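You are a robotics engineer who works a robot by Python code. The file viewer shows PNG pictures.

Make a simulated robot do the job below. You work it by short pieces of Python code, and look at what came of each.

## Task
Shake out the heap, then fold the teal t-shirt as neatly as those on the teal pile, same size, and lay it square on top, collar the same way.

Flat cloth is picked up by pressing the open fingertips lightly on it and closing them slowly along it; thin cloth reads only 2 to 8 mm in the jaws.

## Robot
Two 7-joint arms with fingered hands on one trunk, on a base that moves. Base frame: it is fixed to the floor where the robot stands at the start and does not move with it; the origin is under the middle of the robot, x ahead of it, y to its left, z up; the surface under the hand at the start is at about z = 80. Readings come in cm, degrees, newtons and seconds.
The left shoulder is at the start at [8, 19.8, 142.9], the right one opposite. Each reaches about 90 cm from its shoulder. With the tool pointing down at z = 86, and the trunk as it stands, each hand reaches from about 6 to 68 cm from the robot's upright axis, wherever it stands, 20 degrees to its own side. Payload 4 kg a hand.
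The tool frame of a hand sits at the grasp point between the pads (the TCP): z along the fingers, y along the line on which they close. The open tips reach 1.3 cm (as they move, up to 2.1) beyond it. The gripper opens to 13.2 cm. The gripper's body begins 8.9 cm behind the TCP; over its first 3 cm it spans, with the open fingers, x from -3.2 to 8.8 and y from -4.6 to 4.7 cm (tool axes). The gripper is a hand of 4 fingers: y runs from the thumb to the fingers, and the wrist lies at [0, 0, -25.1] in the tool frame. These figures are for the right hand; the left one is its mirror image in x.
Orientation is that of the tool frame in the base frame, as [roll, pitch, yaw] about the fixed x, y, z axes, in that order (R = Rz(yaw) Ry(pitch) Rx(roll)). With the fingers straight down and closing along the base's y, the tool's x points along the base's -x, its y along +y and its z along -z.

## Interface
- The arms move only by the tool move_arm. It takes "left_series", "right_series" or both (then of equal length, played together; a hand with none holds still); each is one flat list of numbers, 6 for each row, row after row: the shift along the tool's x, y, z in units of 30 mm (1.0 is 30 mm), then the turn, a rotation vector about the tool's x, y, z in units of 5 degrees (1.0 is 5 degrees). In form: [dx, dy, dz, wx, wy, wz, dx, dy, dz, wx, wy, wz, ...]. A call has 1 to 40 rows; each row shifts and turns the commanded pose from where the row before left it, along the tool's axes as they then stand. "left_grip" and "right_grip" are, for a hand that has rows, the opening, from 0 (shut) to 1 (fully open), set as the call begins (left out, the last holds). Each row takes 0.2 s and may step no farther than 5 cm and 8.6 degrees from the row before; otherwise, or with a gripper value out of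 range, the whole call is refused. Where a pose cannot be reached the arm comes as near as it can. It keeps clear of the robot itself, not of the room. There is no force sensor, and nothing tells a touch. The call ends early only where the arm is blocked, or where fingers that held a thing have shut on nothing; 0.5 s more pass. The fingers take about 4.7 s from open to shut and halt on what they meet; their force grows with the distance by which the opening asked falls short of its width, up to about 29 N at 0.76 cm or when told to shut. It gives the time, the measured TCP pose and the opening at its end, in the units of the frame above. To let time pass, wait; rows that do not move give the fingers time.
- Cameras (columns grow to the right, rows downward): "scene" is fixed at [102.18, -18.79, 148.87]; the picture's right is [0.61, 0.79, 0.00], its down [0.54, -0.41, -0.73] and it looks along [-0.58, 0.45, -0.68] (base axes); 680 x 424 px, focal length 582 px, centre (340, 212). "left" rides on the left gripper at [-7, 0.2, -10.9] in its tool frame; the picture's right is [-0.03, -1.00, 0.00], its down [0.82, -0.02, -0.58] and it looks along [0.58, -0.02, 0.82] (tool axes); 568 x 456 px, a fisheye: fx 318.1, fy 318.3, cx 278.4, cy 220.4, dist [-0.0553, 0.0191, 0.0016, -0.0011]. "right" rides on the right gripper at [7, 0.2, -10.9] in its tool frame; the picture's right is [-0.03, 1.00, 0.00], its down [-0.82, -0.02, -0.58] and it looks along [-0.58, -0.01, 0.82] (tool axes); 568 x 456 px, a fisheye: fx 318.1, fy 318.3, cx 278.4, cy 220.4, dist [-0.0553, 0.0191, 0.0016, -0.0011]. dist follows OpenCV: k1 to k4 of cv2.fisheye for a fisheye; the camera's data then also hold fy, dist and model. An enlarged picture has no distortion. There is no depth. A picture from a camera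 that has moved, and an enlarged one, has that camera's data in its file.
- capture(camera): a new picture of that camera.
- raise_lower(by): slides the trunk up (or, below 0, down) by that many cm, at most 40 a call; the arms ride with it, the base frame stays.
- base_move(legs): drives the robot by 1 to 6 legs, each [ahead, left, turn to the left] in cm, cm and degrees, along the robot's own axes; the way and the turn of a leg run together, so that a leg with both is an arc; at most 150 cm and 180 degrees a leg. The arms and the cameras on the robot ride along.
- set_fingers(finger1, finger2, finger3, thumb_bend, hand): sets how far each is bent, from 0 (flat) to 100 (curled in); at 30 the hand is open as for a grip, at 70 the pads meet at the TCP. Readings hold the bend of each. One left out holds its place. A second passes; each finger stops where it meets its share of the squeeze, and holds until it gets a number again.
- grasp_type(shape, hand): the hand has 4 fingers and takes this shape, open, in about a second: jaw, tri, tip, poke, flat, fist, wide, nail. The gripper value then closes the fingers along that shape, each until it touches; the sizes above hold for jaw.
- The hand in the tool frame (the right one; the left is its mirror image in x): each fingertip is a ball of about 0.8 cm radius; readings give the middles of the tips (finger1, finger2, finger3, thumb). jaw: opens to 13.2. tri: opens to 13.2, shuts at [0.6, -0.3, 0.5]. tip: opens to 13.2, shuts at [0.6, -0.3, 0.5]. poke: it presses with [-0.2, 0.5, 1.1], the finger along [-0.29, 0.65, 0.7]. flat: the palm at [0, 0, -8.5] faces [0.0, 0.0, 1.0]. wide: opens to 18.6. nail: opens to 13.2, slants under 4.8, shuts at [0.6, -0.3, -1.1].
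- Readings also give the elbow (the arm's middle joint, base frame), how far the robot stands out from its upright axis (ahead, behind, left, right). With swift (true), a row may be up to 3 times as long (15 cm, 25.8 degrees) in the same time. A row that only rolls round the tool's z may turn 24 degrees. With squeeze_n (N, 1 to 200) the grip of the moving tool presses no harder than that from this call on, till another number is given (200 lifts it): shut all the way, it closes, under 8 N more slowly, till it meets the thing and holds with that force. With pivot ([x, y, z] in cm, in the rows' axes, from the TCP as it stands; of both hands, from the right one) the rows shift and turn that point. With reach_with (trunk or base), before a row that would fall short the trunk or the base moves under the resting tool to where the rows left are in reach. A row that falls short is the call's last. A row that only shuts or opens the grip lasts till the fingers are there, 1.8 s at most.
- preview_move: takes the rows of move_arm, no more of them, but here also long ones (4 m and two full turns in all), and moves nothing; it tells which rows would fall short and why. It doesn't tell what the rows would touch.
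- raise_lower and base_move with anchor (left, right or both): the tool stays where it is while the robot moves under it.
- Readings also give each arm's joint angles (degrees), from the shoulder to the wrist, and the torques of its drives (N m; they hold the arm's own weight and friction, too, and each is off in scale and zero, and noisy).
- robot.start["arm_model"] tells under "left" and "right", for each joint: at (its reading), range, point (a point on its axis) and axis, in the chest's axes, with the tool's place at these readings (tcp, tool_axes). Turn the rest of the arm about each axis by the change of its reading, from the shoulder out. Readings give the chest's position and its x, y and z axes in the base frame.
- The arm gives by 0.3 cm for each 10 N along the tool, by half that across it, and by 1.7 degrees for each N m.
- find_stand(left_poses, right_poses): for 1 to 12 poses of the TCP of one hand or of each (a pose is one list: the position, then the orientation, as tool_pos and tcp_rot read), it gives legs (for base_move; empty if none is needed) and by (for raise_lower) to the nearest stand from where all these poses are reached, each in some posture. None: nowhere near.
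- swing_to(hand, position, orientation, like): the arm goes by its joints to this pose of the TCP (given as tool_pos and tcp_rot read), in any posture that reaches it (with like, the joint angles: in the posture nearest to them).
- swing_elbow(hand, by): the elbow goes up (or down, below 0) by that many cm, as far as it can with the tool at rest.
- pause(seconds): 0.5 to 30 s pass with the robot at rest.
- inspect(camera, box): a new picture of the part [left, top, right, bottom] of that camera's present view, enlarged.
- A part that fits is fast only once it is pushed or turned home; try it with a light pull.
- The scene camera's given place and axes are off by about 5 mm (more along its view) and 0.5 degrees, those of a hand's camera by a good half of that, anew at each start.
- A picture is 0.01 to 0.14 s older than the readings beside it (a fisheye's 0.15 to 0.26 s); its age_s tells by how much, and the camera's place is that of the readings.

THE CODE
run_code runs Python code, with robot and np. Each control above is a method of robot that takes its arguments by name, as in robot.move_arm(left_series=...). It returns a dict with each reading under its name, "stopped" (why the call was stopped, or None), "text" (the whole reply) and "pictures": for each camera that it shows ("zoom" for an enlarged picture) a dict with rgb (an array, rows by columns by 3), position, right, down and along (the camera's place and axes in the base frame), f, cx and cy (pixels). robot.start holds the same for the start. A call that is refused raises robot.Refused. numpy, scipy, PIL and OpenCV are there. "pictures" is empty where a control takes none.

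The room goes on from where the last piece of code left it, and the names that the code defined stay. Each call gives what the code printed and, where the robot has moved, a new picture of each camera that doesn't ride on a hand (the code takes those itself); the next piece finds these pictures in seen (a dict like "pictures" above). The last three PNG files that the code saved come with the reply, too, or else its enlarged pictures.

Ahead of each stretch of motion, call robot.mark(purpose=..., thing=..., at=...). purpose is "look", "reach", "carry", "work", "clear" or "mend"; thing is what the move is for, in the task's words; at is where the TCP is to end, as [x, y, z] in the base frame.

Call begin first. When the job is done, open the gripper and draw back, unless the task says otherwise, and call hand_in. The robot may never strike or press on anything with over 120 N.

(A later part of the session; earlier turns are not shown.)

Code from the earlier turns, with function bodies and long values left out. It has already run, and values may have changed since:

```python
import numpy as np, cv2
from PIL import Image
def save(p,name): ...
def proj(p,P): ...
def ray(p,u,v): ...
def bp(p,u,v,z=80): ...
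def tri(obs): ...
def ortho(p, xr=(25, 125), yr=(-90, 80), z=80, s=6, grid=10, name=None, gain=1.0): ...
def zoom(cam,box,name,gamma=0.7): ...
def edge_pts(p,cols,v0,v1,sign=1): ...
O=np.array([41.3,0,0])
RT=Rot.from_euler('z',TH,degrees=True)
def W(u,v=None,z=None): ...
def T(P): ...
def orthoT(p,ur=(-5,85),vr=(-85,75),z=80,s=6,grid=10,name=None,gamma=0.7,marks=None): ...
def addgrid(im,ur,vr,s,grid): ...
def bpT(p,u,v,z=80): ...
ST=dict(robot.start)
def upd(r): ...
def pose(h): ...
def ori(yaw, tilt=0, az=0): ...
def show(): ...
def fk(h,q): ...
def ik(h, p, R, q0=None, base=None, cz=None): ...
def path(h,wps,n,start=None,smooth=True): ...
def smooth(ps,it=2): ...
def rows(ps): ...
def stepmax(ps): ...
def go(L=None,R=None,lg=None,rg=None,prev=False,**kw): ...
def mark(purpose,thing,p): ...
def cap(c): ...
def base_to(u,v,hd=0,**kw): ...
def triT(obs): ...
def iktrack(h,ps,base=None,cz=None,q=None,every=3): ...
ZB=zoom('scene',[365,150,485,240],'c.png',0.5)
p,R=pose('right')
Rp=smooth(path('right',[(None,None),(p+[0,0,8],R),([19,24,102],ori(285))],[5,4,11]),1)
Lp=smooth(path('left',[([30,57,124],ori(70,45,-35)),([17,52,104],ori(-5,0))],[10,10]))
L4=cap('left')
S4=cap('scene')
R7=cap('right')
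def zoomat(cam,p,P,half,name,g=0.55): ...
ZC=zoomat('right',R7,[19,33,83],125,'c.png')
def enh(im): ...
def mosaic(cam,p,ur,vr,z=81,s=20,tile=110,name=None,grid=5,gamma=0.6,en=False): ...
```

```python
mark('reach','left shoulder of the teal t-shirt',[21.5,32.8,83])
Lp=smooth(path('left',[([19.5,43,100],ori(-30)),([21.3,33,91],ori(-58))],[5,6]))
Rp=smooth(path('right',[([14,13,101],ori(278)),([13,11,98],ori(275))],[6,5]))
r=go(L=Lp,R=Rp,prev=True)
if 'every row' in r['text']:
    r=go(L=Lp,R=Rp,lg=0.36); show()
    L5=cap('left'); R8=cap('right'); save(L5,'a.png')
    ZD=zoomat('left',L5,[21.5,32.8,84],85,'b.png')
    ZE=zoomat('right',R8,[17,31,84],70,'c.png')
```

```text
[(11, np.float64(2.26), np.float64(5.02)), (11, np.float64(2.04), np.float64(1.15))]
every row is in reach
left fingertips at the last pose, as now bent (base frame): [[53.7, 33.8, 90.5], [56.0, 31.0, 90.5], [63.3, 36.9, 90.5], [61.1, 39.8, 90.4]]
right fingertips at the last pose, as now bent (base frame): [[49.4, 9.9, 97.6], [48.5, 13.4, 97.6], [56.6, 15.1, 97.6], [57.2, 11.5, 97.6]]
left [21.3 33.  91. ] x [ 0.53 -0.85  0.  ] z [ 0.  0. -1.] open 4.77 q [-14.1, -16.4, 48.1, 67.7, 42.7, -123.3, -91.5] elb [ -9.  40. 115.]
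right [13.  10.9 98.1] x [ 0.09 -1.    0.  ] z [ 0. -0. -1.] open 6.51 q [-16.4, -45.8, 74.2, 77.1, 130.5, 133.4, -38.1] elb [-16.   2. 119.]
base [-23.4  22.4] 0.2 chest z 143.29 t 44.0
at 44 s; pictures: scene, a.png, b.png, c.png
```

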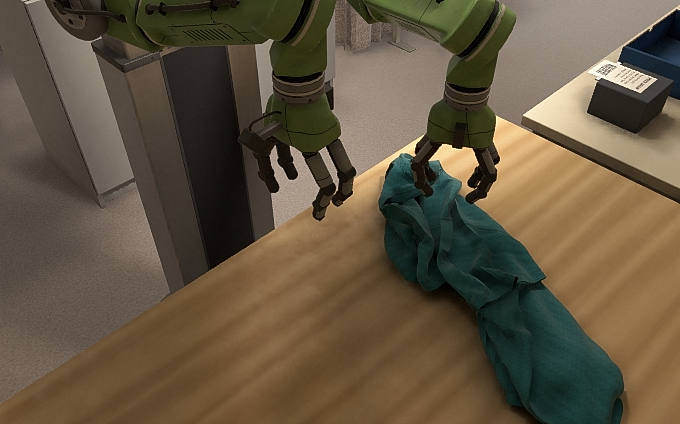

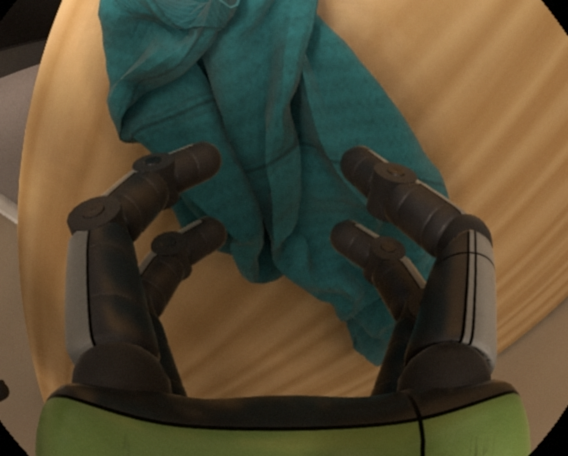

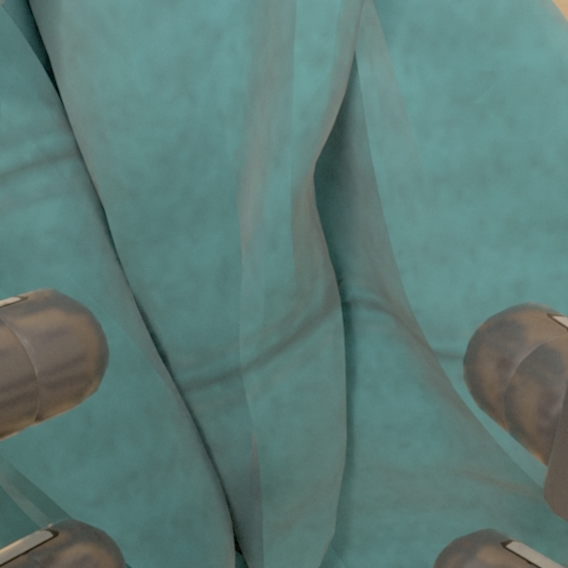

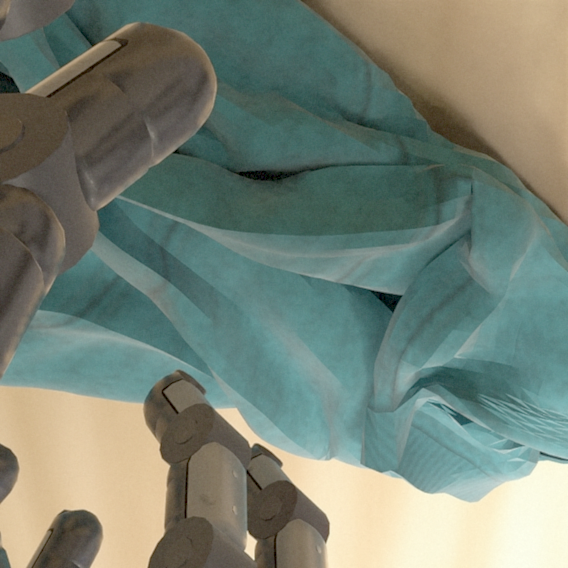

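```python
print(triT([(ZD,243,368),(ZC,250,287)]), triT([(ZD,243,368),(ZE,156,282)]))
print(triT([(ZD,335,305),(ZC,236,318)]))
print(triT([(ZD,335,305),(ZB,452,322)]),triT([(ZD,243,368),(ZB,392,322)]))
for z in (82,83,84,85): print(z,bpT(ZD,243,368,z),bpT(ZD,335,305,z),bpT(ZD,175,385,z),bpT(ZD,290,200,z),bpT(ZD,300,480,z))
S5=cap('scene')
ZF=zoom('scene',[410,185,490,245],'a.png',0.5)
Image.fromarray(enh(np.array(Image.open('a.png')))).save('a.png')
Image.fromarray(enh(np.array(Image.open('b.png')))).save('b.png')
Image.fromarray(enh(np.array(Image.open('c.png')))).save('c.png')
```

```text
(array([21.6, 31.5, 84.2]), [0.22, 0.22]) (array([21.5, 31.6, 84.7]), [0.19, 0.19])
(array([22.3, 33.6, 84.1]), [0.02, 0.02])
(array([22. , 33.8, 84.9]), [0.02, 0.02]) (array([21. , 31.9, 85.4]), [0.13, 0.13])
82 [21.9 30.5 82. ] [22.8 32.9 82. ] [20.8 29.3 82. ] [20.7 34.3 82. ] [24.7 28.7 82. ]
83 [21.7 30.9 83. ] [22.5 33.2 83. ] [20.6 29.7 83. ] [20.5 34.5 83. ] [24.4 29.2 83. ]
84 [21.4 31.3 84. ] [22.3 33.5 84. ] [20.4 30.2 84. ] [20.4 34.8 84. ] [24.  29.7 84. ]
85 [21.2 31.8 85. ] [22.  33.8 85. ] [20.3 30.7 85. ] [20.2 35.  85. ] [23.6 30.2 85. ]
at 44 s; pictures: a.png, b.png, c.png
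```

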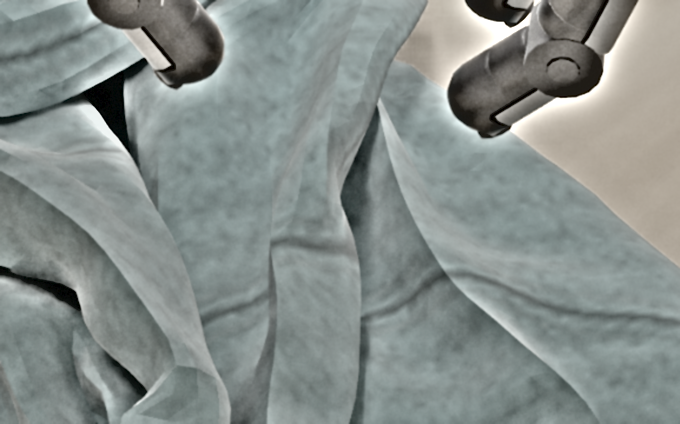

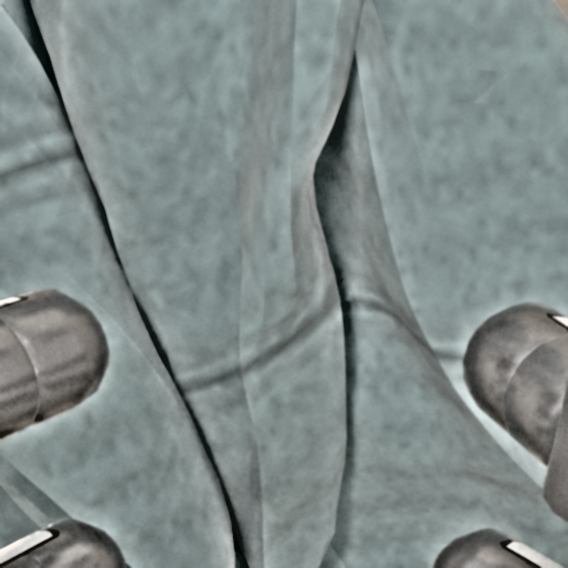

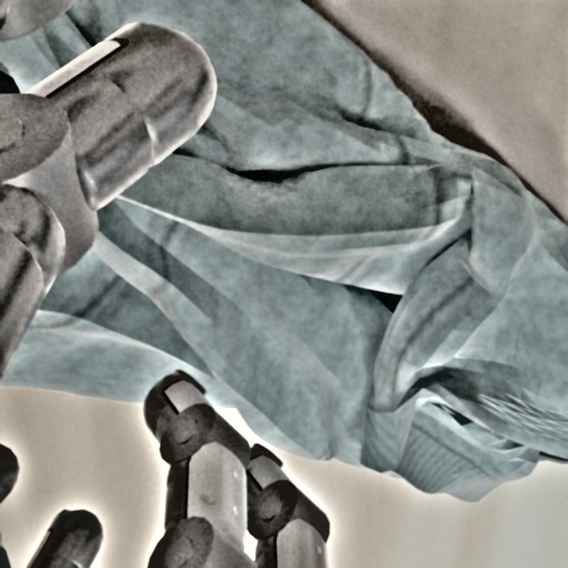

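```python
Lp=path('left',[([21.7,33.2,86],ori(-56)),([21.7,33.2,82.9],ori(-56))],[3,3])
r=go(L=Lp,lg=0.27); L6=cap('left'); save(L6,'a.png'); show()
r=go(L=path('left',[(None,None)],[1]),lg=0.0); show(); print(ST['left_fingertips'])
L7=cap('left'); save(L7,'b.png')
```

```text
left [21.7 33.3 83. ] x [ 0.56 -0.83 -0.  ] z [ 0.  0. -1.] open 3.54 q [-13.7, -9.5, 35.7, 61.0, 33.1, -105.4, -98.8] elb [ -8.  40. 113.]
right [13.  10.9 98.1] x [ 0.09 -1.    0.  ] z [ 0. -0. -1.] open 6.51 q [-16.4, -45.8, 74.2, 77.1, 130.5, 133.4, -38.1] elb [-16.   2. 119.]
base [-23.4  22.4] 0.2 chest z 143.3 t 45.6
left [21.7 33.2 83. ] x [ 0.56 -0.83 -0.  ] z [ 0.  0. -1.] open 0.0 q [-13.8, -9.5, 35.6, 61.0, 33.0, -105.3, -98.9] elb [ -8.  40. 113.]
right [13.  10.9 98.1] x [ 0.09 -1.    0.  ] z [ 0. -0. -1.] open 6.51 q [-16.4, -45.7, 74.2, 77.1, 130.5, 133.4, -38.1] elb [-16.   2. 119.]
base [-23.4  22.4] 0.2 chest z 143.29 t 48.4
[[-1.76, 0.92, 0.73], [1.75, 0.89, 0.66], [1.8, -0.46, 0.59], [-1.9, -0.61, 0.53]]
at 49 s; pictures: scene, a.png, b.png
```

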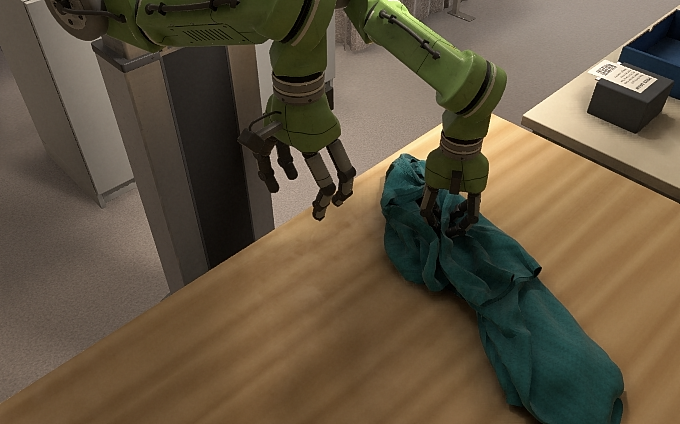

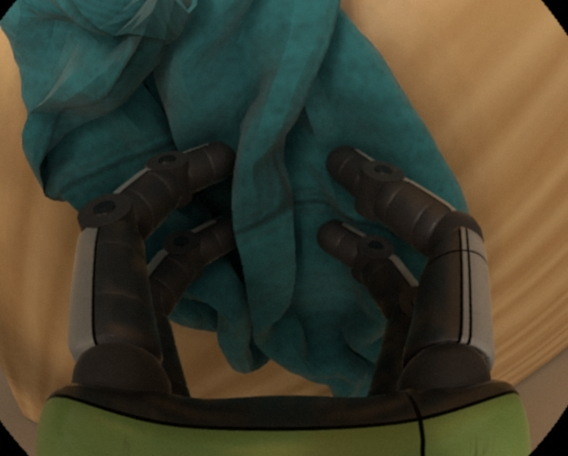

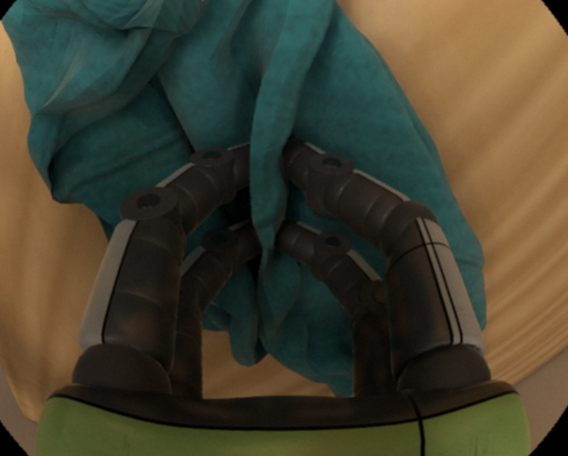

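```python
mark('work','spread the left shoulder of the teal t-shirt',[17,54,94])
Lp=smooth(path('left',[([21.5,35,90],ori(-45)),([19,46,95],ori(10)),([17,54,94],ori(60))],[3,7,7]))
Rp=smooth(path('right',[(None,None),([12,25,95],ori(268))],[7,10]))
r=go(L=Lp,R=Rp,prev=True)
if 'every row' in r['text']:
    r=go(L=Lp,R=Rp,rg=0.45); show()
    L5=cap('left'); R8=cap('right'); S5=cap('scene'); save(L5,'a.png'); save(R8,'b.png')
    ZG=zoom('scene',[350,120,550,300],'c.png',0.5)
```

```text
[(17, np.float64(2.42), np.float64(7.86)), (17, np.float64(1.45), np.float64(0.73))]
every row is in reach
left fingertips at the last pose, as now bent (base frame): [[51.8, 53.7, 93.2], [53.1, 57.1, 93.2], [51.9, 57.6, 93.4], [50.3, 54.1, 93.3]]
right fingertips at the last pose, as now bent (base frame): [[46.4, 24.3, 94.6], [46.0, 27.8, 94.6], [54.2, 28.5, 94.6], [54.4, 24.9, 94.6]]
left [17.  54.1 93.9] x [ 0.5   0.87 -0.  ] z [ 0. -0. -1.] open 0.0 q [20.2, -31.8, 67.5, 64.6, 43.8, -124.7, -6.4] elb [-12.  44. 117.]
right [12.  25.1 95.1] x [-0.04 -1.    0.  ] z [-0. -0. -1.] open 5.9 q [-39.2, -26.6, 61.2, 69.6, 131.8, 131.7, -6.8] elb [-12.   6. 116.]
base [-23.4  22.4] 0.2 chest z 143.03 t 53.3
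at 56 s; pictures: scene, a.png, b.png, c.png
```

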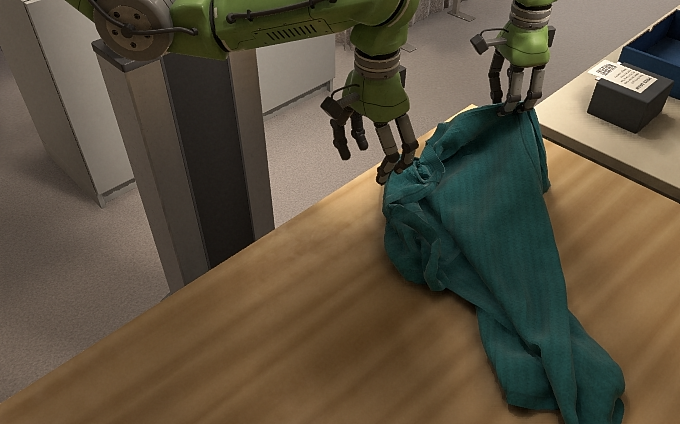

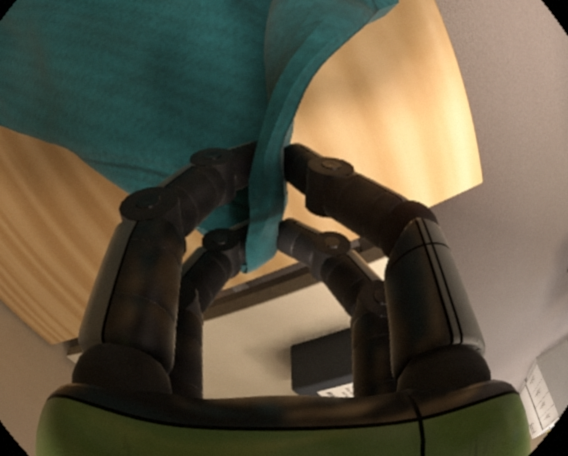

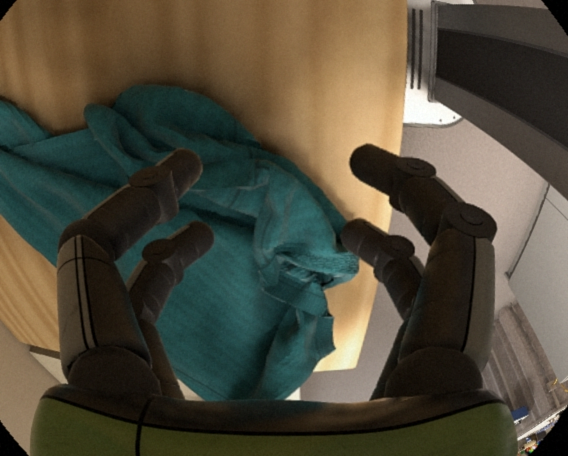

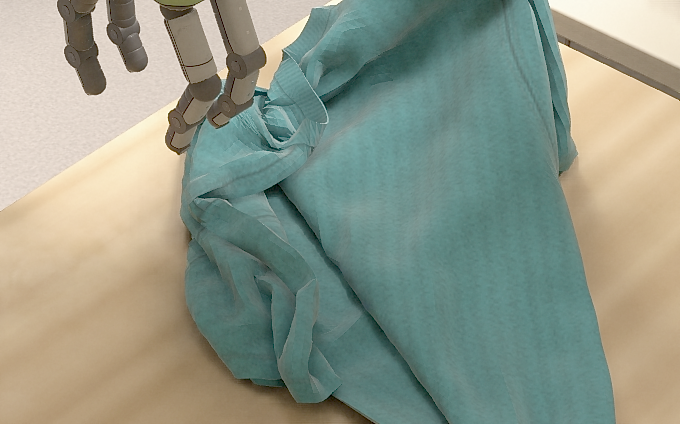

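```python
ZH=zoomat('right',R8,[12,29.5,83],75,'a.png')
ZI=zoom('scene',[375,165,465,245],'b.png',0.5)
Image.fromarray(enh(np.array(Image.open('a.png')))).save('a.png')
Image.fromarray(enh(np.array(Image.open('b.png')))).save('b.png')
ZJ=zoom('scene',[410,80,570,220],'c.png',0.5)
Image.fromarray(enh(np.array(Image.open('c.png')))).save('c.png')
```

```text
at 61 s; pictures: a.png, b.png, c.png
```

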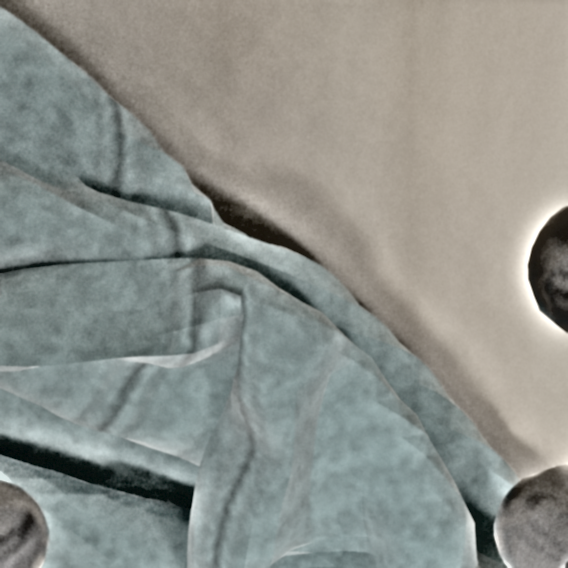

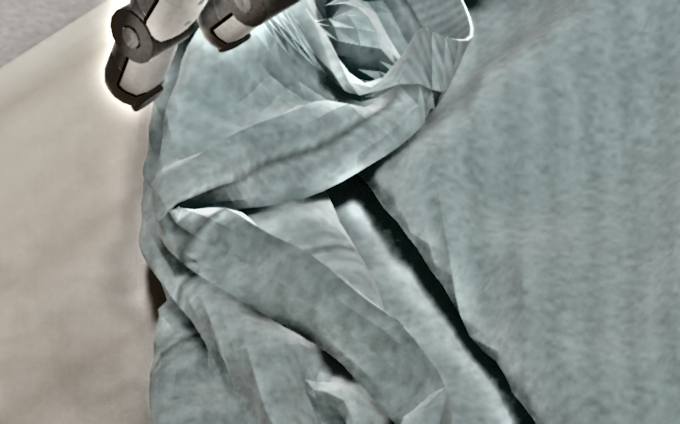

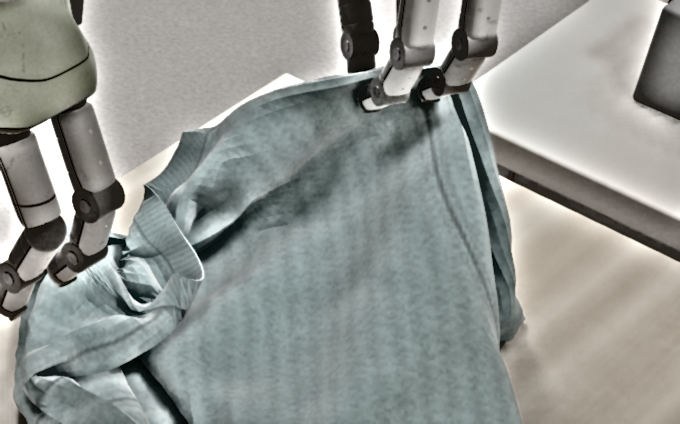

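```python
print(triT([(ZH,242,292),(ZI,177,207)]))
print(triT([(ZH,251,445),(ZI,280,162)]))
print(triT([(ZH,195,465),(ZI,330,192)]))
print(triT([(ZH,215,222),(ZI,163,300)]))
for z in (82,83,84,85): print(z,bpT(ZH,242,292,z),bpT(ZH,240,380,z),bpT(ZH,251,445,z),bpT(ZH,218,560,z),bpT(ZH,335,325,z))
ZK=zoom('left',[200,0,420,280],'a.png',0.5)
Image.fromarray(enh(np.array(Image.open('a.png')))).save('a.png')
```

```text
(array([13.1, 28.7, 85. ]), [0.53, 0.53])
(array([13.2, 33.5, 83.8]), [0.64, 0.64])
(array([14.7, 34.5, 82.9]), [0.54, 0.54])
(array([13.6, 28.1, 82. ]), [0.26, 0.26])
82 [13.  29.6 82. ] [13.3 32.  82. ] [13.1 34.  82. ] [14.3 37.8 82. ] [10.9 30.7 82. ]
83 [13.  29.2 83. ] [13.2 31.5 83. ] [13.1 33.3 83. ] [14.2 36.9 83. ] [10.9 30.1 83. ]
84 [12.9 28.7 84. ] [13.1 30.9 84. ] [13.  32.7 84. ] [14.1 36.1 84. ] [10.9 29.6 84. ]
85 [12.9 28.2 85. ] [13.1 30.3 85. ] [12.9 32.  85. ] [14.  35.3 85. ] [11.  29.1 85. ]
at 63 s; pictures: a.png
```

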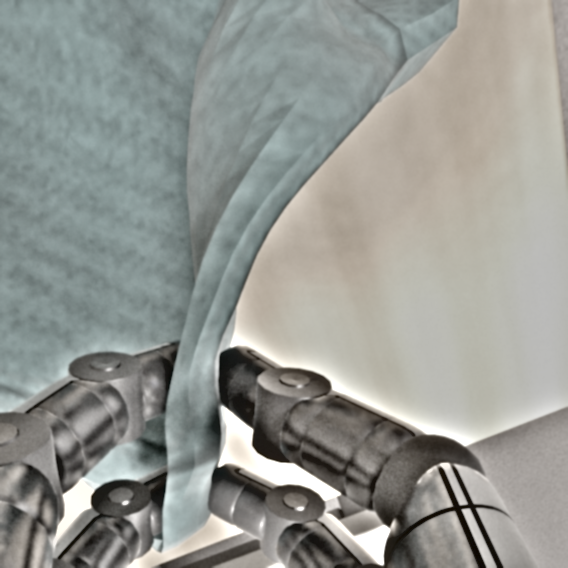

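```python
mark('reach','right shoulder of the teal t-shirt',[12.8,31.6,82.8])
Rp=smooth(path('right',[([12.6,31,89],ori(267)),([12.7,31.6,85.5],ori(267)),([12.7,31.6,82.7],ori(267))],[4,2,3]),1)
r=go(R=Rp,rg=0.22); R9=cap('right'); save(R9,'a.png'); show()
```

```text
left [17.  54.1 93.9] x [ 0.5   0.87 -0.  ] z [ 0. -0. -1.] open 0.0 q [20.1, -32.0, 67.6, 64.7, 43.9, -124.8, -6.3] elb [-12.  43. 117.]
right [12.8 31.7 82.8] x [-0.05 -1.   -0.  ] z [ 0.  0. -1.] open 2.84 q [-45.8, -5.0, 35.0, 56.2, 147.3, 103.9, 16.4] elb [ -8.  10. 114.]
base [-23.4  22.4] 0.2 chest z 143.04 t 65.5
at 66 s; pictures: scene, a.png
```

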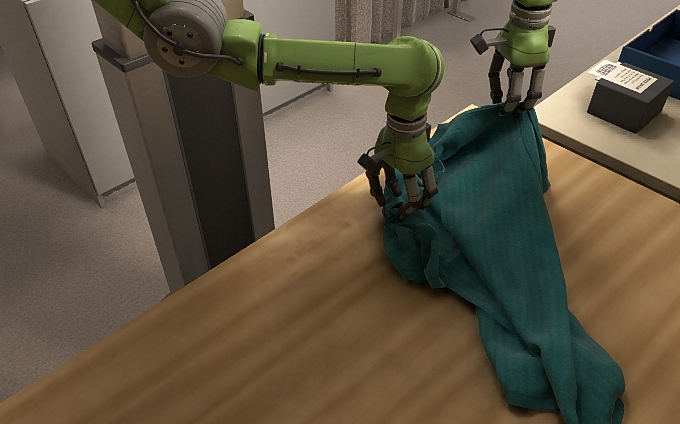

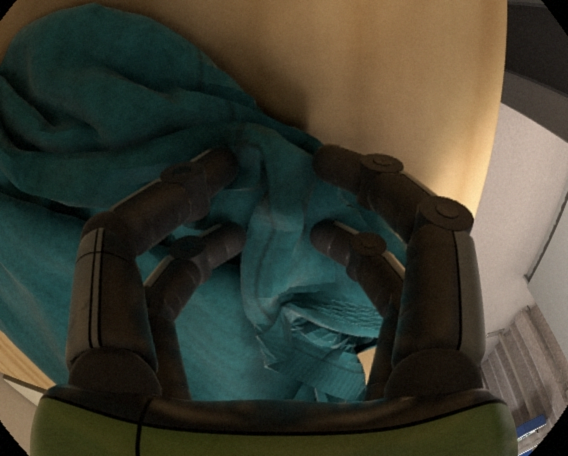

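```python
r=go(R=path('right',[(None,None)],[1]),rg=0.0); print(ST['right_opening'],ST['right_fingertips'])
R9=cap('right'); save(R9,'a.png')
mark('work','lift the teal t-shirt by both shoulders',[22,10,108])
Rp=smooth(path('right',[([13,29.5,88],ori(267)),([17,18,99],ori(270,8)),([22,11,108],ori(270,20))],[3,6,5]))
Lp=smooth(path('left',[([17,53,95],ori(65)),([19,47,101],ori(80,8)),([22,42,108],ori(90,20))],[3,6,5]))
r=go(L=Lp,R=Rp,prev=True)
if 'every row' in r['text']:
    r=go(L=Lp,R=Rp); show()
    L5=cap('left'); R8=cap('right'); S5=cap('scene'); save(L5,'b.png'); save(R8,'c.png')
```

```text
0.0 [[1.81, 1.13, 0.59], [-1.79, 0.77, 0.71], [-1.86, -0.71, 0.67], [1.93, -0.35, 0.6]]
[(14, np.float64(1.82), np.float64(3.12)), (14, np.float64(2.73), np.float64(2.4))]
every row is in reach
left fingertips at the last pose, as now bent (base frame): [[59.4, 42.7, 107.7], [58.9, 46.3, 107.6], [57.6, 46.1, 107.4], [58.0, 42.6, 107.2]]
right fingertips at the last pose, as now bent (base frame): [[61.3, 11.6, 106.9], [61.2, 15.2, 107.0], [62.6, 15.3, 107.6], [62.7, 11.6, 107.5]]
left [ 22.   42.  107.9] x [-0.  1. -0.] z [ 0.34 -0.   -0.94] open 0.0 q [-0.2, -44.3, 78.6, 85.8, 43.9, -124.8, 43.9] elb [-15.  42. 119.]
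right [ 22.   10.8 107.9] x [ 0. -1. -0.] z [ 0.34  0.   -0.94] open 0.0 q [-15.6, -39.7, 75.2, 85.8, 129.3, 127.5, -31.8] elb [-14.   3. 119.]
base [-23.4  22.4] 0.2 chest z 143.29 t 72.0
at 74 s; pictures: scene, a.png, b.png, c.png
```

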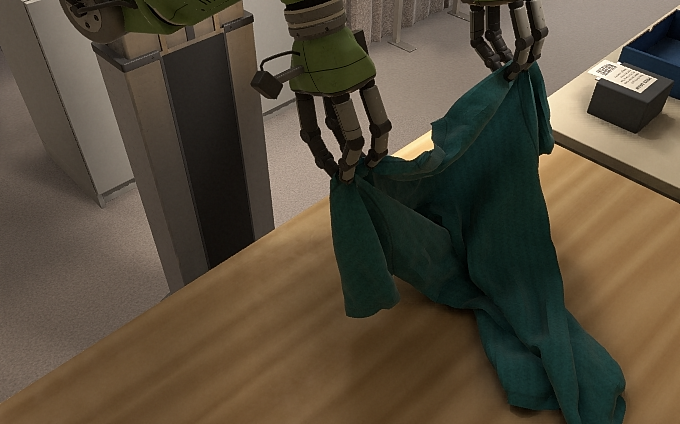

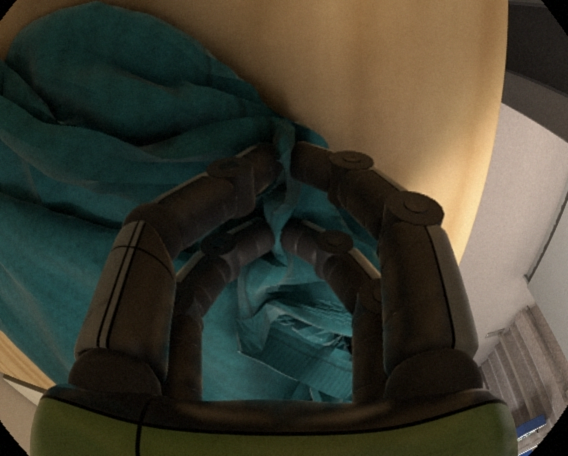

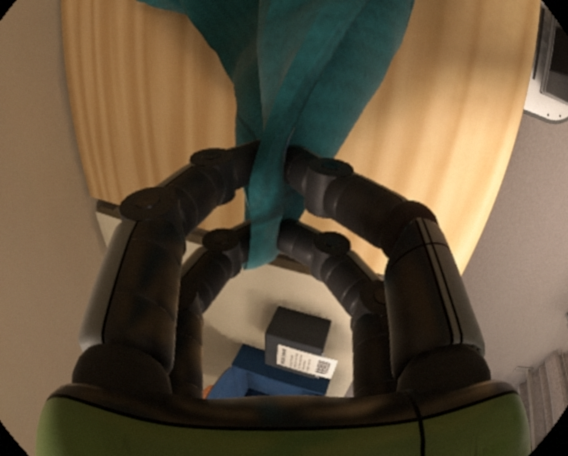

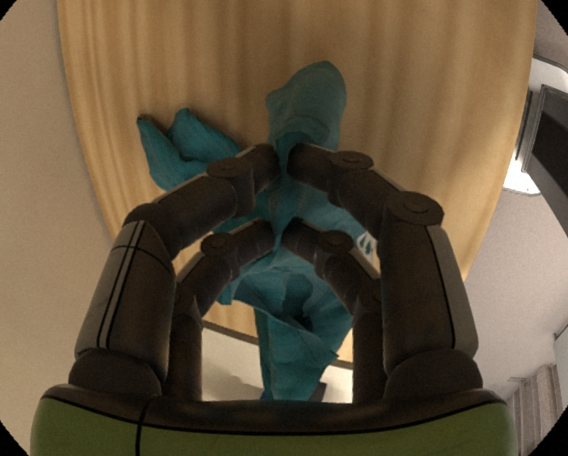

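```python
ZL=zoom('scene',[310,50,570,230],'a.png',0.5)
Image.fromarray(enh(np.array(Image.open('a.png')))).save('a.png')
def bpU(p,px,py,u):
    d=RT.inv().apply(ray(p,px,py)); c=T(p['position']); return np.round(c+d*(u-c[0])/d[0],1)
pts=[(347,180),(365,175),(385,160),(410,160),(432,150),(433,122),(470,90),(513,70)]
P=np.array([bpU(S5,*q,22) for q in pts]); print(P, np.linalg.norm(np.diff(P,axis=0),axis=1).sum())
print(proj(S5,W(pose('left')[0])),proj(S5,W(pose('right')[0])))
```

```text
[[ 22.   10.6 106.3]
 [ 22.   13.6 105.3]
 [ 22.   17.  105.6]
 [ 22.   22.  103. ]
 [ 22.   26.6 102.2]
 [ 22.   26.  106.9]
 [ 22.   33.5 108.4]
 [ 22.   44.  107.3]] 39.82426960951459
[506.42831058  70.45098273] [348.90233118 168.09095644]
at 75 s; pictures: a.png
```

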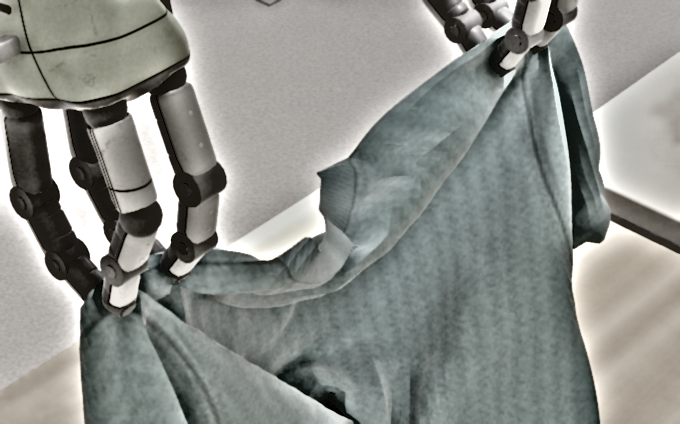

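```python
mark('work','lift the teal t-shirt by both shoulders',[52,8,153])
r=base_to(-10,25,0); show()
Rp=smooth(path('right',[([44,9,126],ori(270,50)),([52,7.5,153],ori(270,80))],[8,10]))
Lp=smooth(path('left',[([44,43,126],ori(90,50)),([52,42.5,153],ori(90,80))],[8,10]))
r=go(L=Lp,R=Rp,prev=True)
if 'every row' in r['text']:
    r=go(L=Lp,R=Rp); show()
    L5=cap('left'); R8=cap('right'); S5=cap('scene'); save(L5,'b.png'); save(R8,'c.png')
```

```text
left [ 35.8  44.5 107.8] x [ 0.  1. -0.] z [ 0.34 -0.   -0.94] open 0.0 q [-0.2, -44.2, 78.6, 85.8, 43.9, -124.8, 43.9] elb [ -1.  45. 119.]
right [ 35.8  13.3 107.8] x [ 0. -1.  0.] z [ 0.34  0.   -0.94] open 0.0 q [-15.6, -39.6, 75.2, 85.7, 129.3, 127.5, -31.8] elb [ -0.   6. 119.]
base [-10.2  25. ] 0.0 chest z 143.29 t 76.7
[(18, np.float64(2.82), np.float64(3.79)), (18, np.float64(2.82), np.float64(3.78))]
every row is in reach
left fingertips at the last pose, as now bent (base frame): [[88.6, 46.6, 153.9], [88.1, 50.2, 153.8], [87.7, 50.2, 152.6], [88.2, 46.7, 152.6]]
right fingertips at the last pose, as now bent (base frame): [[92.3, 11.8, 152.0], [92.0, 15.4, 152.2], [92.2, 15.4, 153.8], [92.7, 11.9, 153.4]]
left [ 51.8  42.4 153.2] x [-0.  1.  0.] z [ 0.99  0.   -0.17] open 0.0 q [-4.5, 2.7, 82.9, 80.5, 27.9, -103.5, 33.3] elb [ 16.  43. 129.]
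right [ 51.7   7.4 153.1] x [ 0. -1. -0.] z [ 0.98  0.   -0.18] open 0.0 q [-4.5, 2.7, 83.0, 80.4, 143.0, 104.0, -31.6] elb [ 16.   7. 129.]
base [-10.2  24.9] 0.0 chest z 143.26 t 82.0
at 84 s; pictures: scene, b.png, c.png
```

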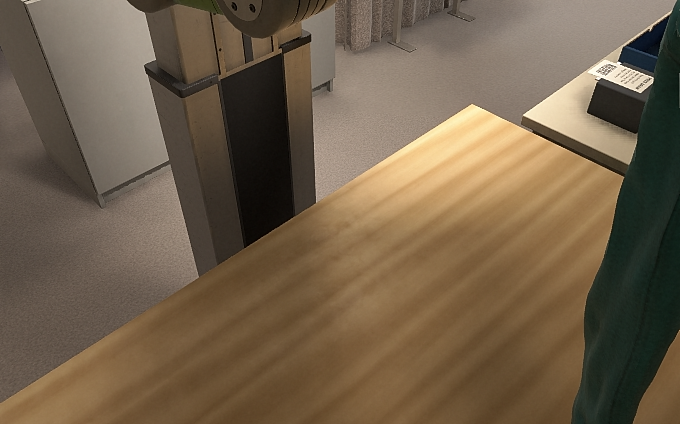

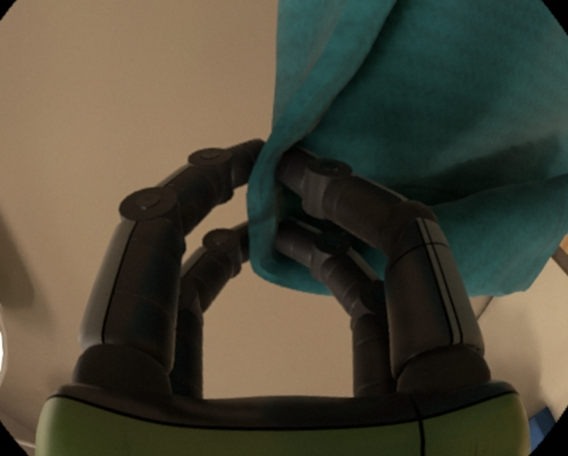

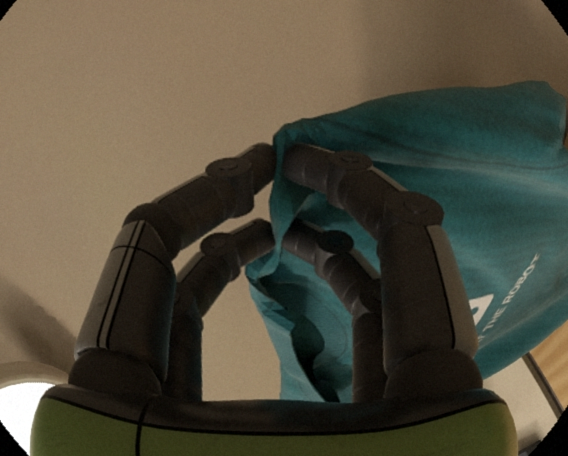

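```python
ZM=zoom('left',[230,0,510,280],'a.png',0.5)
Image.fromarray(enh(np.array(Image.open('a.png')))).save('a.png')
ZN=zoom('right',[215,200,420,405],'b.png',0.5)
Image.fromarray(enh(np.array(Image.open('b.png')))).save('b.png')
pl,pr=pose('left')[0],pose('right')[0]
for s in np.linspace(0,1,8): print(np.round(proj(ZN,W(pr+(pl-pr)*s+[0.5,0,0]))))
```

```text
[159.   2.]
[165. 189.]
[169. 318.]
[173. 414.]
[175. 487.]
[177. 545.]
[179. 592.]
[180. 631.]
at 84 s; pictures: a.png, b.png
```

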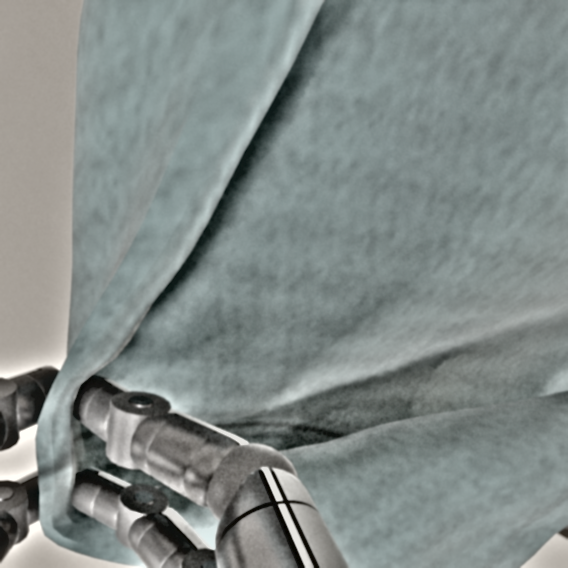

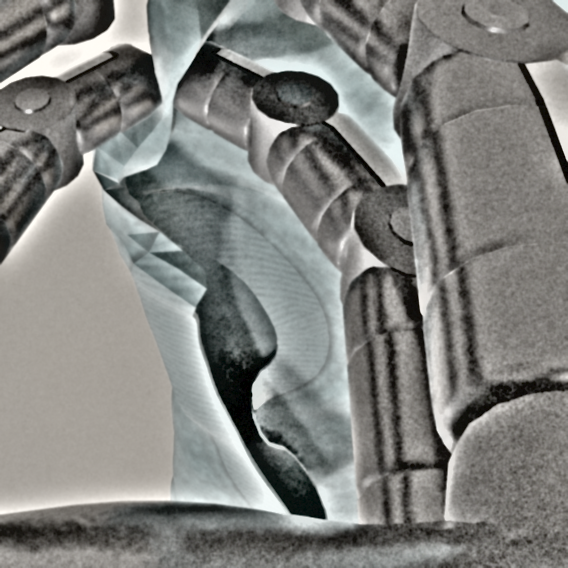

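```python
def pair(wps,n,sm=2,start=None):
    # wps: (u,vc,z,half,tilt)
    L=path('left',[([u,v+h,z],ori(90,t)) for u,v,z,h,t in wps],n,start=None if start is None else start[0])
    R=path('right',[([u,v-h,z],ori(270,t)) for u,v,z,h,t in wps],n,start=None if start is None else start[1])
    return (smooth(L,sm),smooth(R,sm)) if sm else (L,R)
h=17.7
stroke=[(55,25,163,h,90),(50,25,151,h,76),(50,25,151,h,76)]
shL,shR=pair(stroke*3,[1]*9,0)
r=go(L=shL,R=shR,prev=True)
layL,layR=pair([(66,25,151,h,82),(73,25,147,h,82),(72,25,142,h,78),(42,25,113,h,45),(16,25,88,h,15),(7,25,82.3,h,8)],[5,4,2,11,11,5])
r=go(L=layL,R=layR,prev=True)
```

```text
[(9, np.float64(13.0), np.float64(14.0)), (9, np.float64(13.0), np.float64(14.0))]
every row is in reach
left fingertips at the last pose, as now bent (base frame): [[87.0, 46.7, 151.8], [86.4, 50.3, 151.6], [85.9, 50.2, 150.4], [86.4, 46.8, 150.4]]
right fingertips at the last pose, as now bent (base frame): [[90.6, 11.5, 150.0], [90.3, 15.1, 150.1], [90.6, 15.1, 151.7], [91.0, 11.6, 151.4]]
[(38, np.float64(3.79), np.float64(3.0)), (38, np.float64(3.79), np.float64(3.0))]
every row is in reach
left fingertips at the last pose, as now bent (base frame): [[44.4, 41.3, 81.7], [43.7, 44.9, 81.7], [42.4, 44.7, 81.8], [42.8, 41.2, 81.7]]
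right fingertips at the last pose, as now bent (base frame): [[47.0, 6.3, 81.4], [46.7, 9.9, 81.4], [48.3, 10.1, 81.7], [48.5, 6.5, 81.6]]
at 84 s; pictures: scene
```

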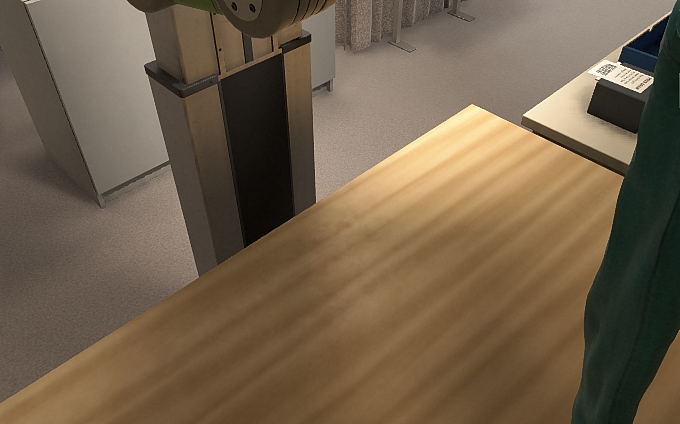

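```python
mark('work','shake out the teal t-shirt',[50,7,151])
r=go(L=shL,R=shR,swift=True); show()
R8=cap('right'); save(R8,'a.png')
layL,layR=pair([(64,25,154,h,83),(73,25,153,h,84),(72,25,143,h,78),(42,25,114,h,45),(16,25,89,h,15),(7,25,82.5,h,8)],[4,3,3,11,11,5])
r=go(L=layL,R=layR,prev=True)
print(ST['left_opening'],ST['right_opening'])
```

```text
left [ 49.7  42.7 151.2] x [ 0.    1.   -0.01] z [ 0.97 -0.   -0.25] open 0.0 q [-3.9, 0.5, 83.4, 84.4, 33.4, -113.0, 38.2] elb [ 15.  43. 128.]
right [ 49.7   7.3 151.2] x [ 0. -1. -0.] z [ 0.97  0.   -0.24] open 0.0 q [-4.6, 0.0, 83.8, 84.2, 139.1, 112.0, -35.5] elb [ 15.   7. 128.]
base [-10.2  24.9] 0.0 chest z 143.29 t 87.2
[(37, np.float64(3.79), np.float64(3.0)), (37, np.float64(3.79), np.float64(3.0))]
every row is in reach
left fingertips at the last pose, as now bent (base frame): [[45.0, 41.6, 81.5], [44.2, 45.2, 81.7], [43.1, 45.0, 81.6], [43.5, 41.6, 81.5]]
right fingertips at the last pose, as now bent (base frame): [[47.2, 6.2, 81.5], [46.9, 9.8, 81.4], [48.5, 10.0, 81.7], [48.7, 6.4, 81.6]]
0.0 0.0
at 89 s; pictures: scene, a.png
```

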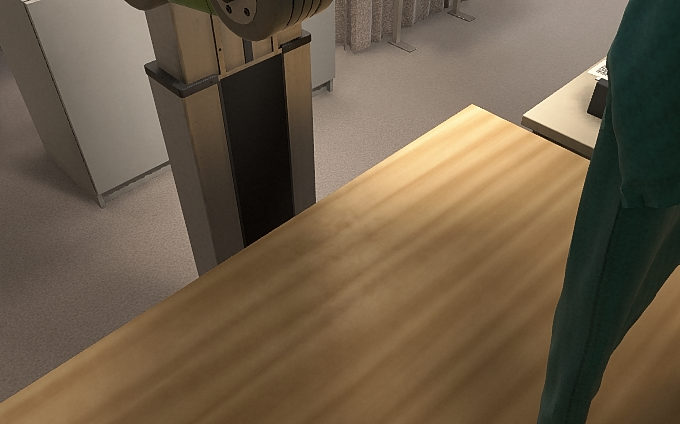

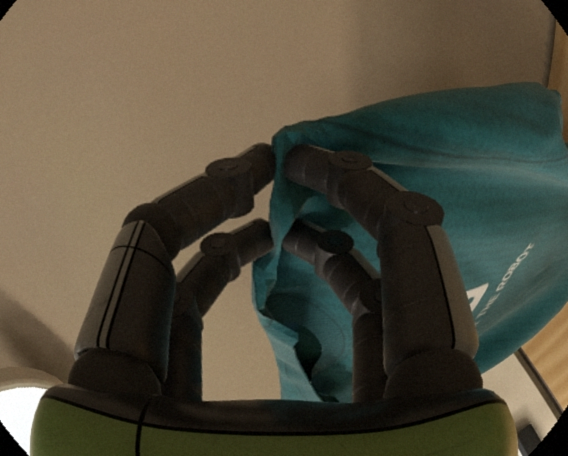

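```python
mark('carry','teal t-shirt, spread flat front down',[7,7,82.5])
r=go(L=layL,R=layR); show()
L5=cap('left'); R8=cap('right'); S5=cap('scene'); save(L5,'b.png'); save(R8,'c.png')
m=mosaic('scene',S5,(-5,66),(-20,70),z=80.5,s=11,name='a.png',gamma=0.5,tile=130,grid=10)
```

```text
left [ 7.6 42.7 82.2] x [-0.  1. -0.] z [ 0.14 -0.   -0.99] open 0.0 q [-17.9, -66.2, 33.3, 104.6, 18.2, -75.1, 40.3] elb [-22.  51. 120.]
right [ 6.7  7.2 82.5] x [ 0. -1.  0.] z [ 0.14 -0.   -0.99] open 0.0 q [-21.6, -66.1, 30.6, 107.3, 155.3, 75.9, 1.5] elb [-23.  -3. 120.]
base [-10.2  24.9] 0.0 chest z 142.95 t 98.2
at 99 s; pictures: scene, b.png, c.png, a.png
```

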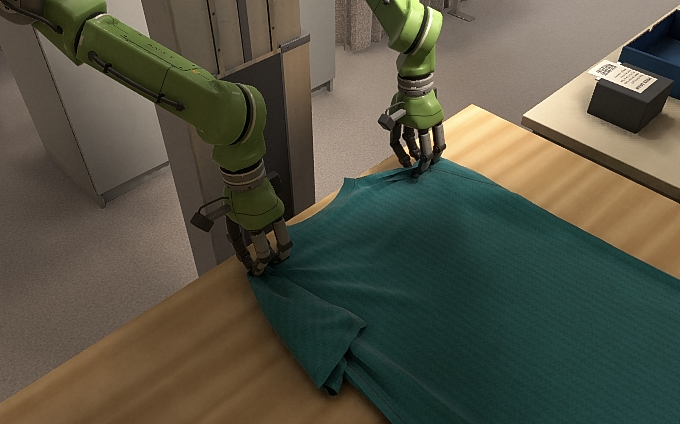

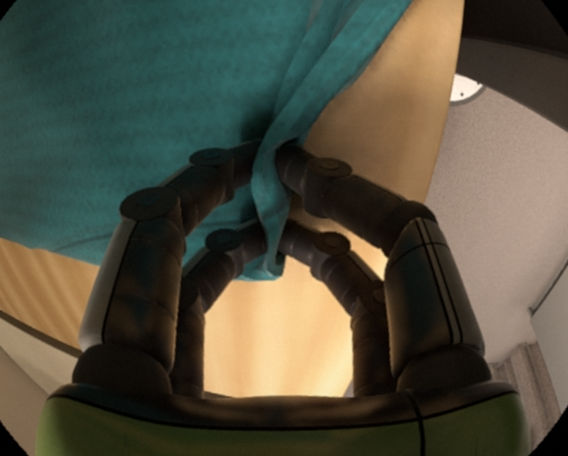

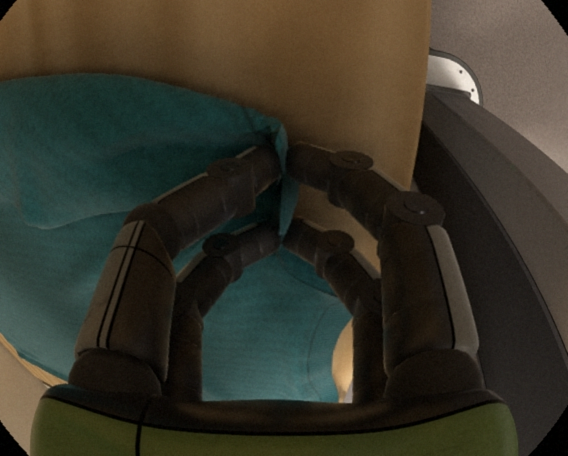

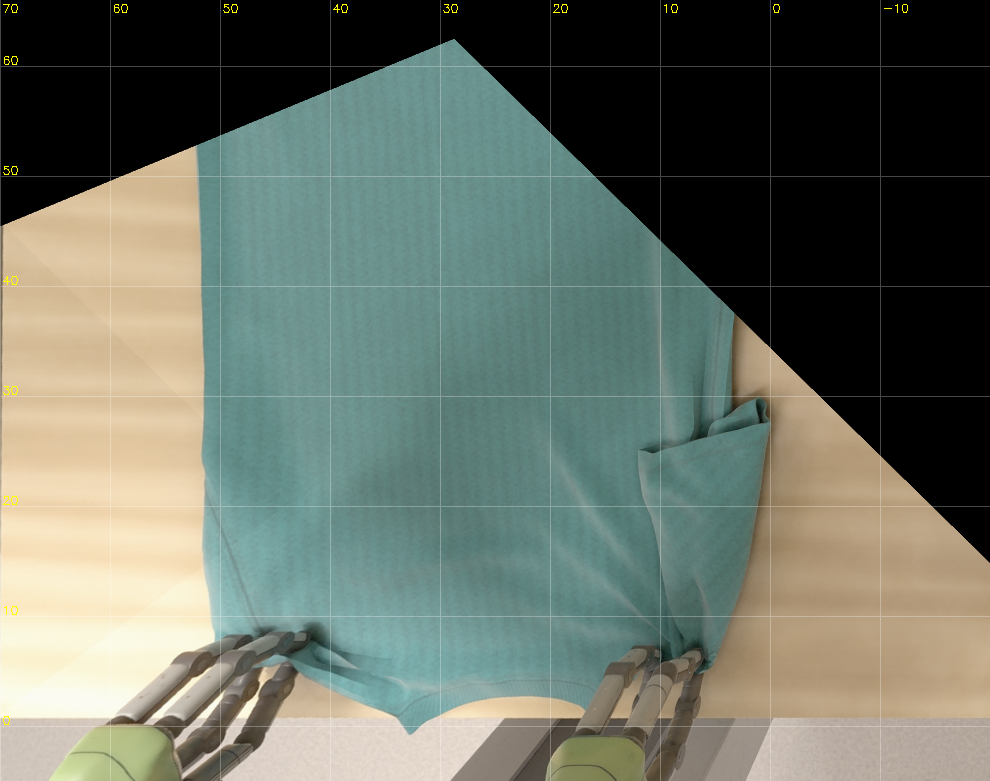

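```python
Za=zoom('scene',[400,140,600,260],'a.png',0.5)
Zb=zoom('scene',[235,255,455,424],'b.png',0.5)
Zc=zoom('scene',[270,150,460,270],'c.png',0.5)
for n in 'abc': Image.fromarray(enh(np.array(Image.open(n+'.png')))).save(n+'.png')
```

```text
at 99 s; pictures: a.png, b.png, c.png
```

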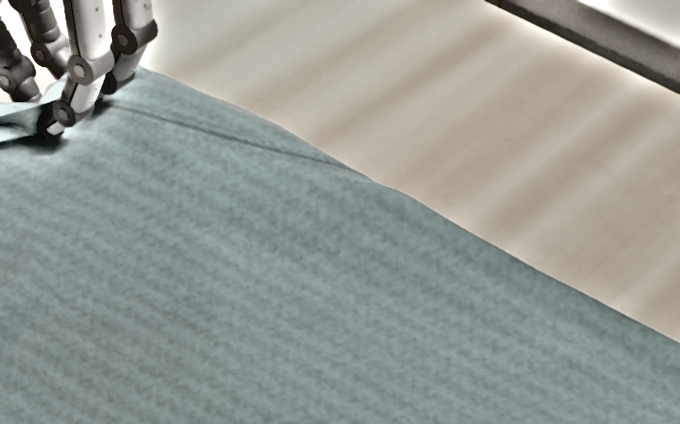

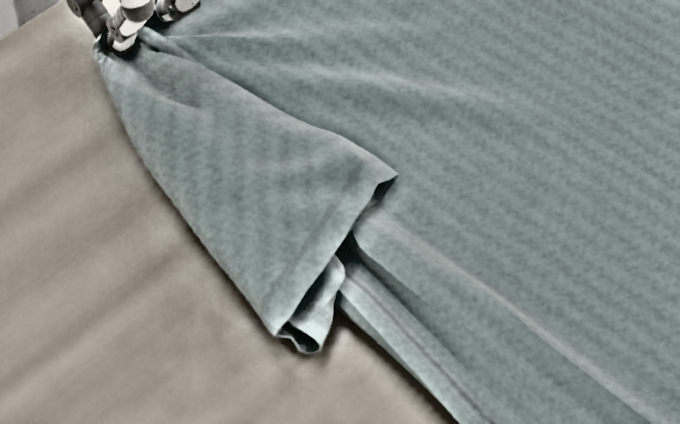

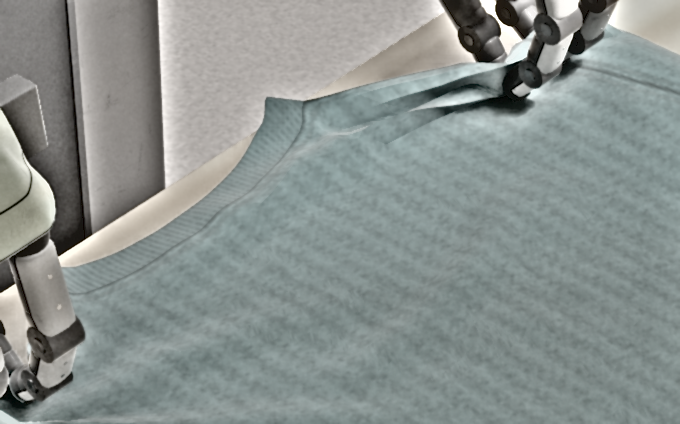

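```python
mark('mend','left sleeve tucked under the teal t-shirt',[13,29,89])
Lp=smooth(path('left',[([10,40.5,92],ori(90,8)),([13,36,98],ori(90,8)),([14,31,94],ori(90,8)),([13,28.5,88],ori(90,8))],[3,3,3,3]),1)
r=go(L=Lp,prev=True)
if 'every row' in r['text']:
    r=go(L=Lp); show()
    L5=cap('left'); S5=cap('scene'); save(L5,'b.png')
    Za=zoom('scene',[330,130,600,320],'a.png',0.5)
```

```text
[(12, np.float64(3.44), np.float64(0.12))]
every row is in reach
left fingertips at the last pose, as now bent (base frame): [[52.0, 28.1, 87.3], [51.2, 31.7, 87.4], [50.1, 31.5, 87.4], [50.7, 28.1, 87.3]]
left [13.  28.4 87.9] x [0. 1. 0.] z [ 0.14  0.   -0.99] open 0.0 q [-54.6, -38.4, 25.3, 110.5, 30.9, -113.6, 91.4] elb [ -8.  53. 113.]
right [ 6.8  7.2 82.3] x [ 0. -1.  0.] z [ 0.14 -0.   -0.99] open 0.0 q [-21.7, -67.6, 33.5, 105.0, 155.6, 74.8, 2.1] elb [-22.  -3. 121.]
base [-10.2  24.9] 0.0 chest z 142.85 t 102.1
at 102 s; pictures: scene, b.png, a.png
```

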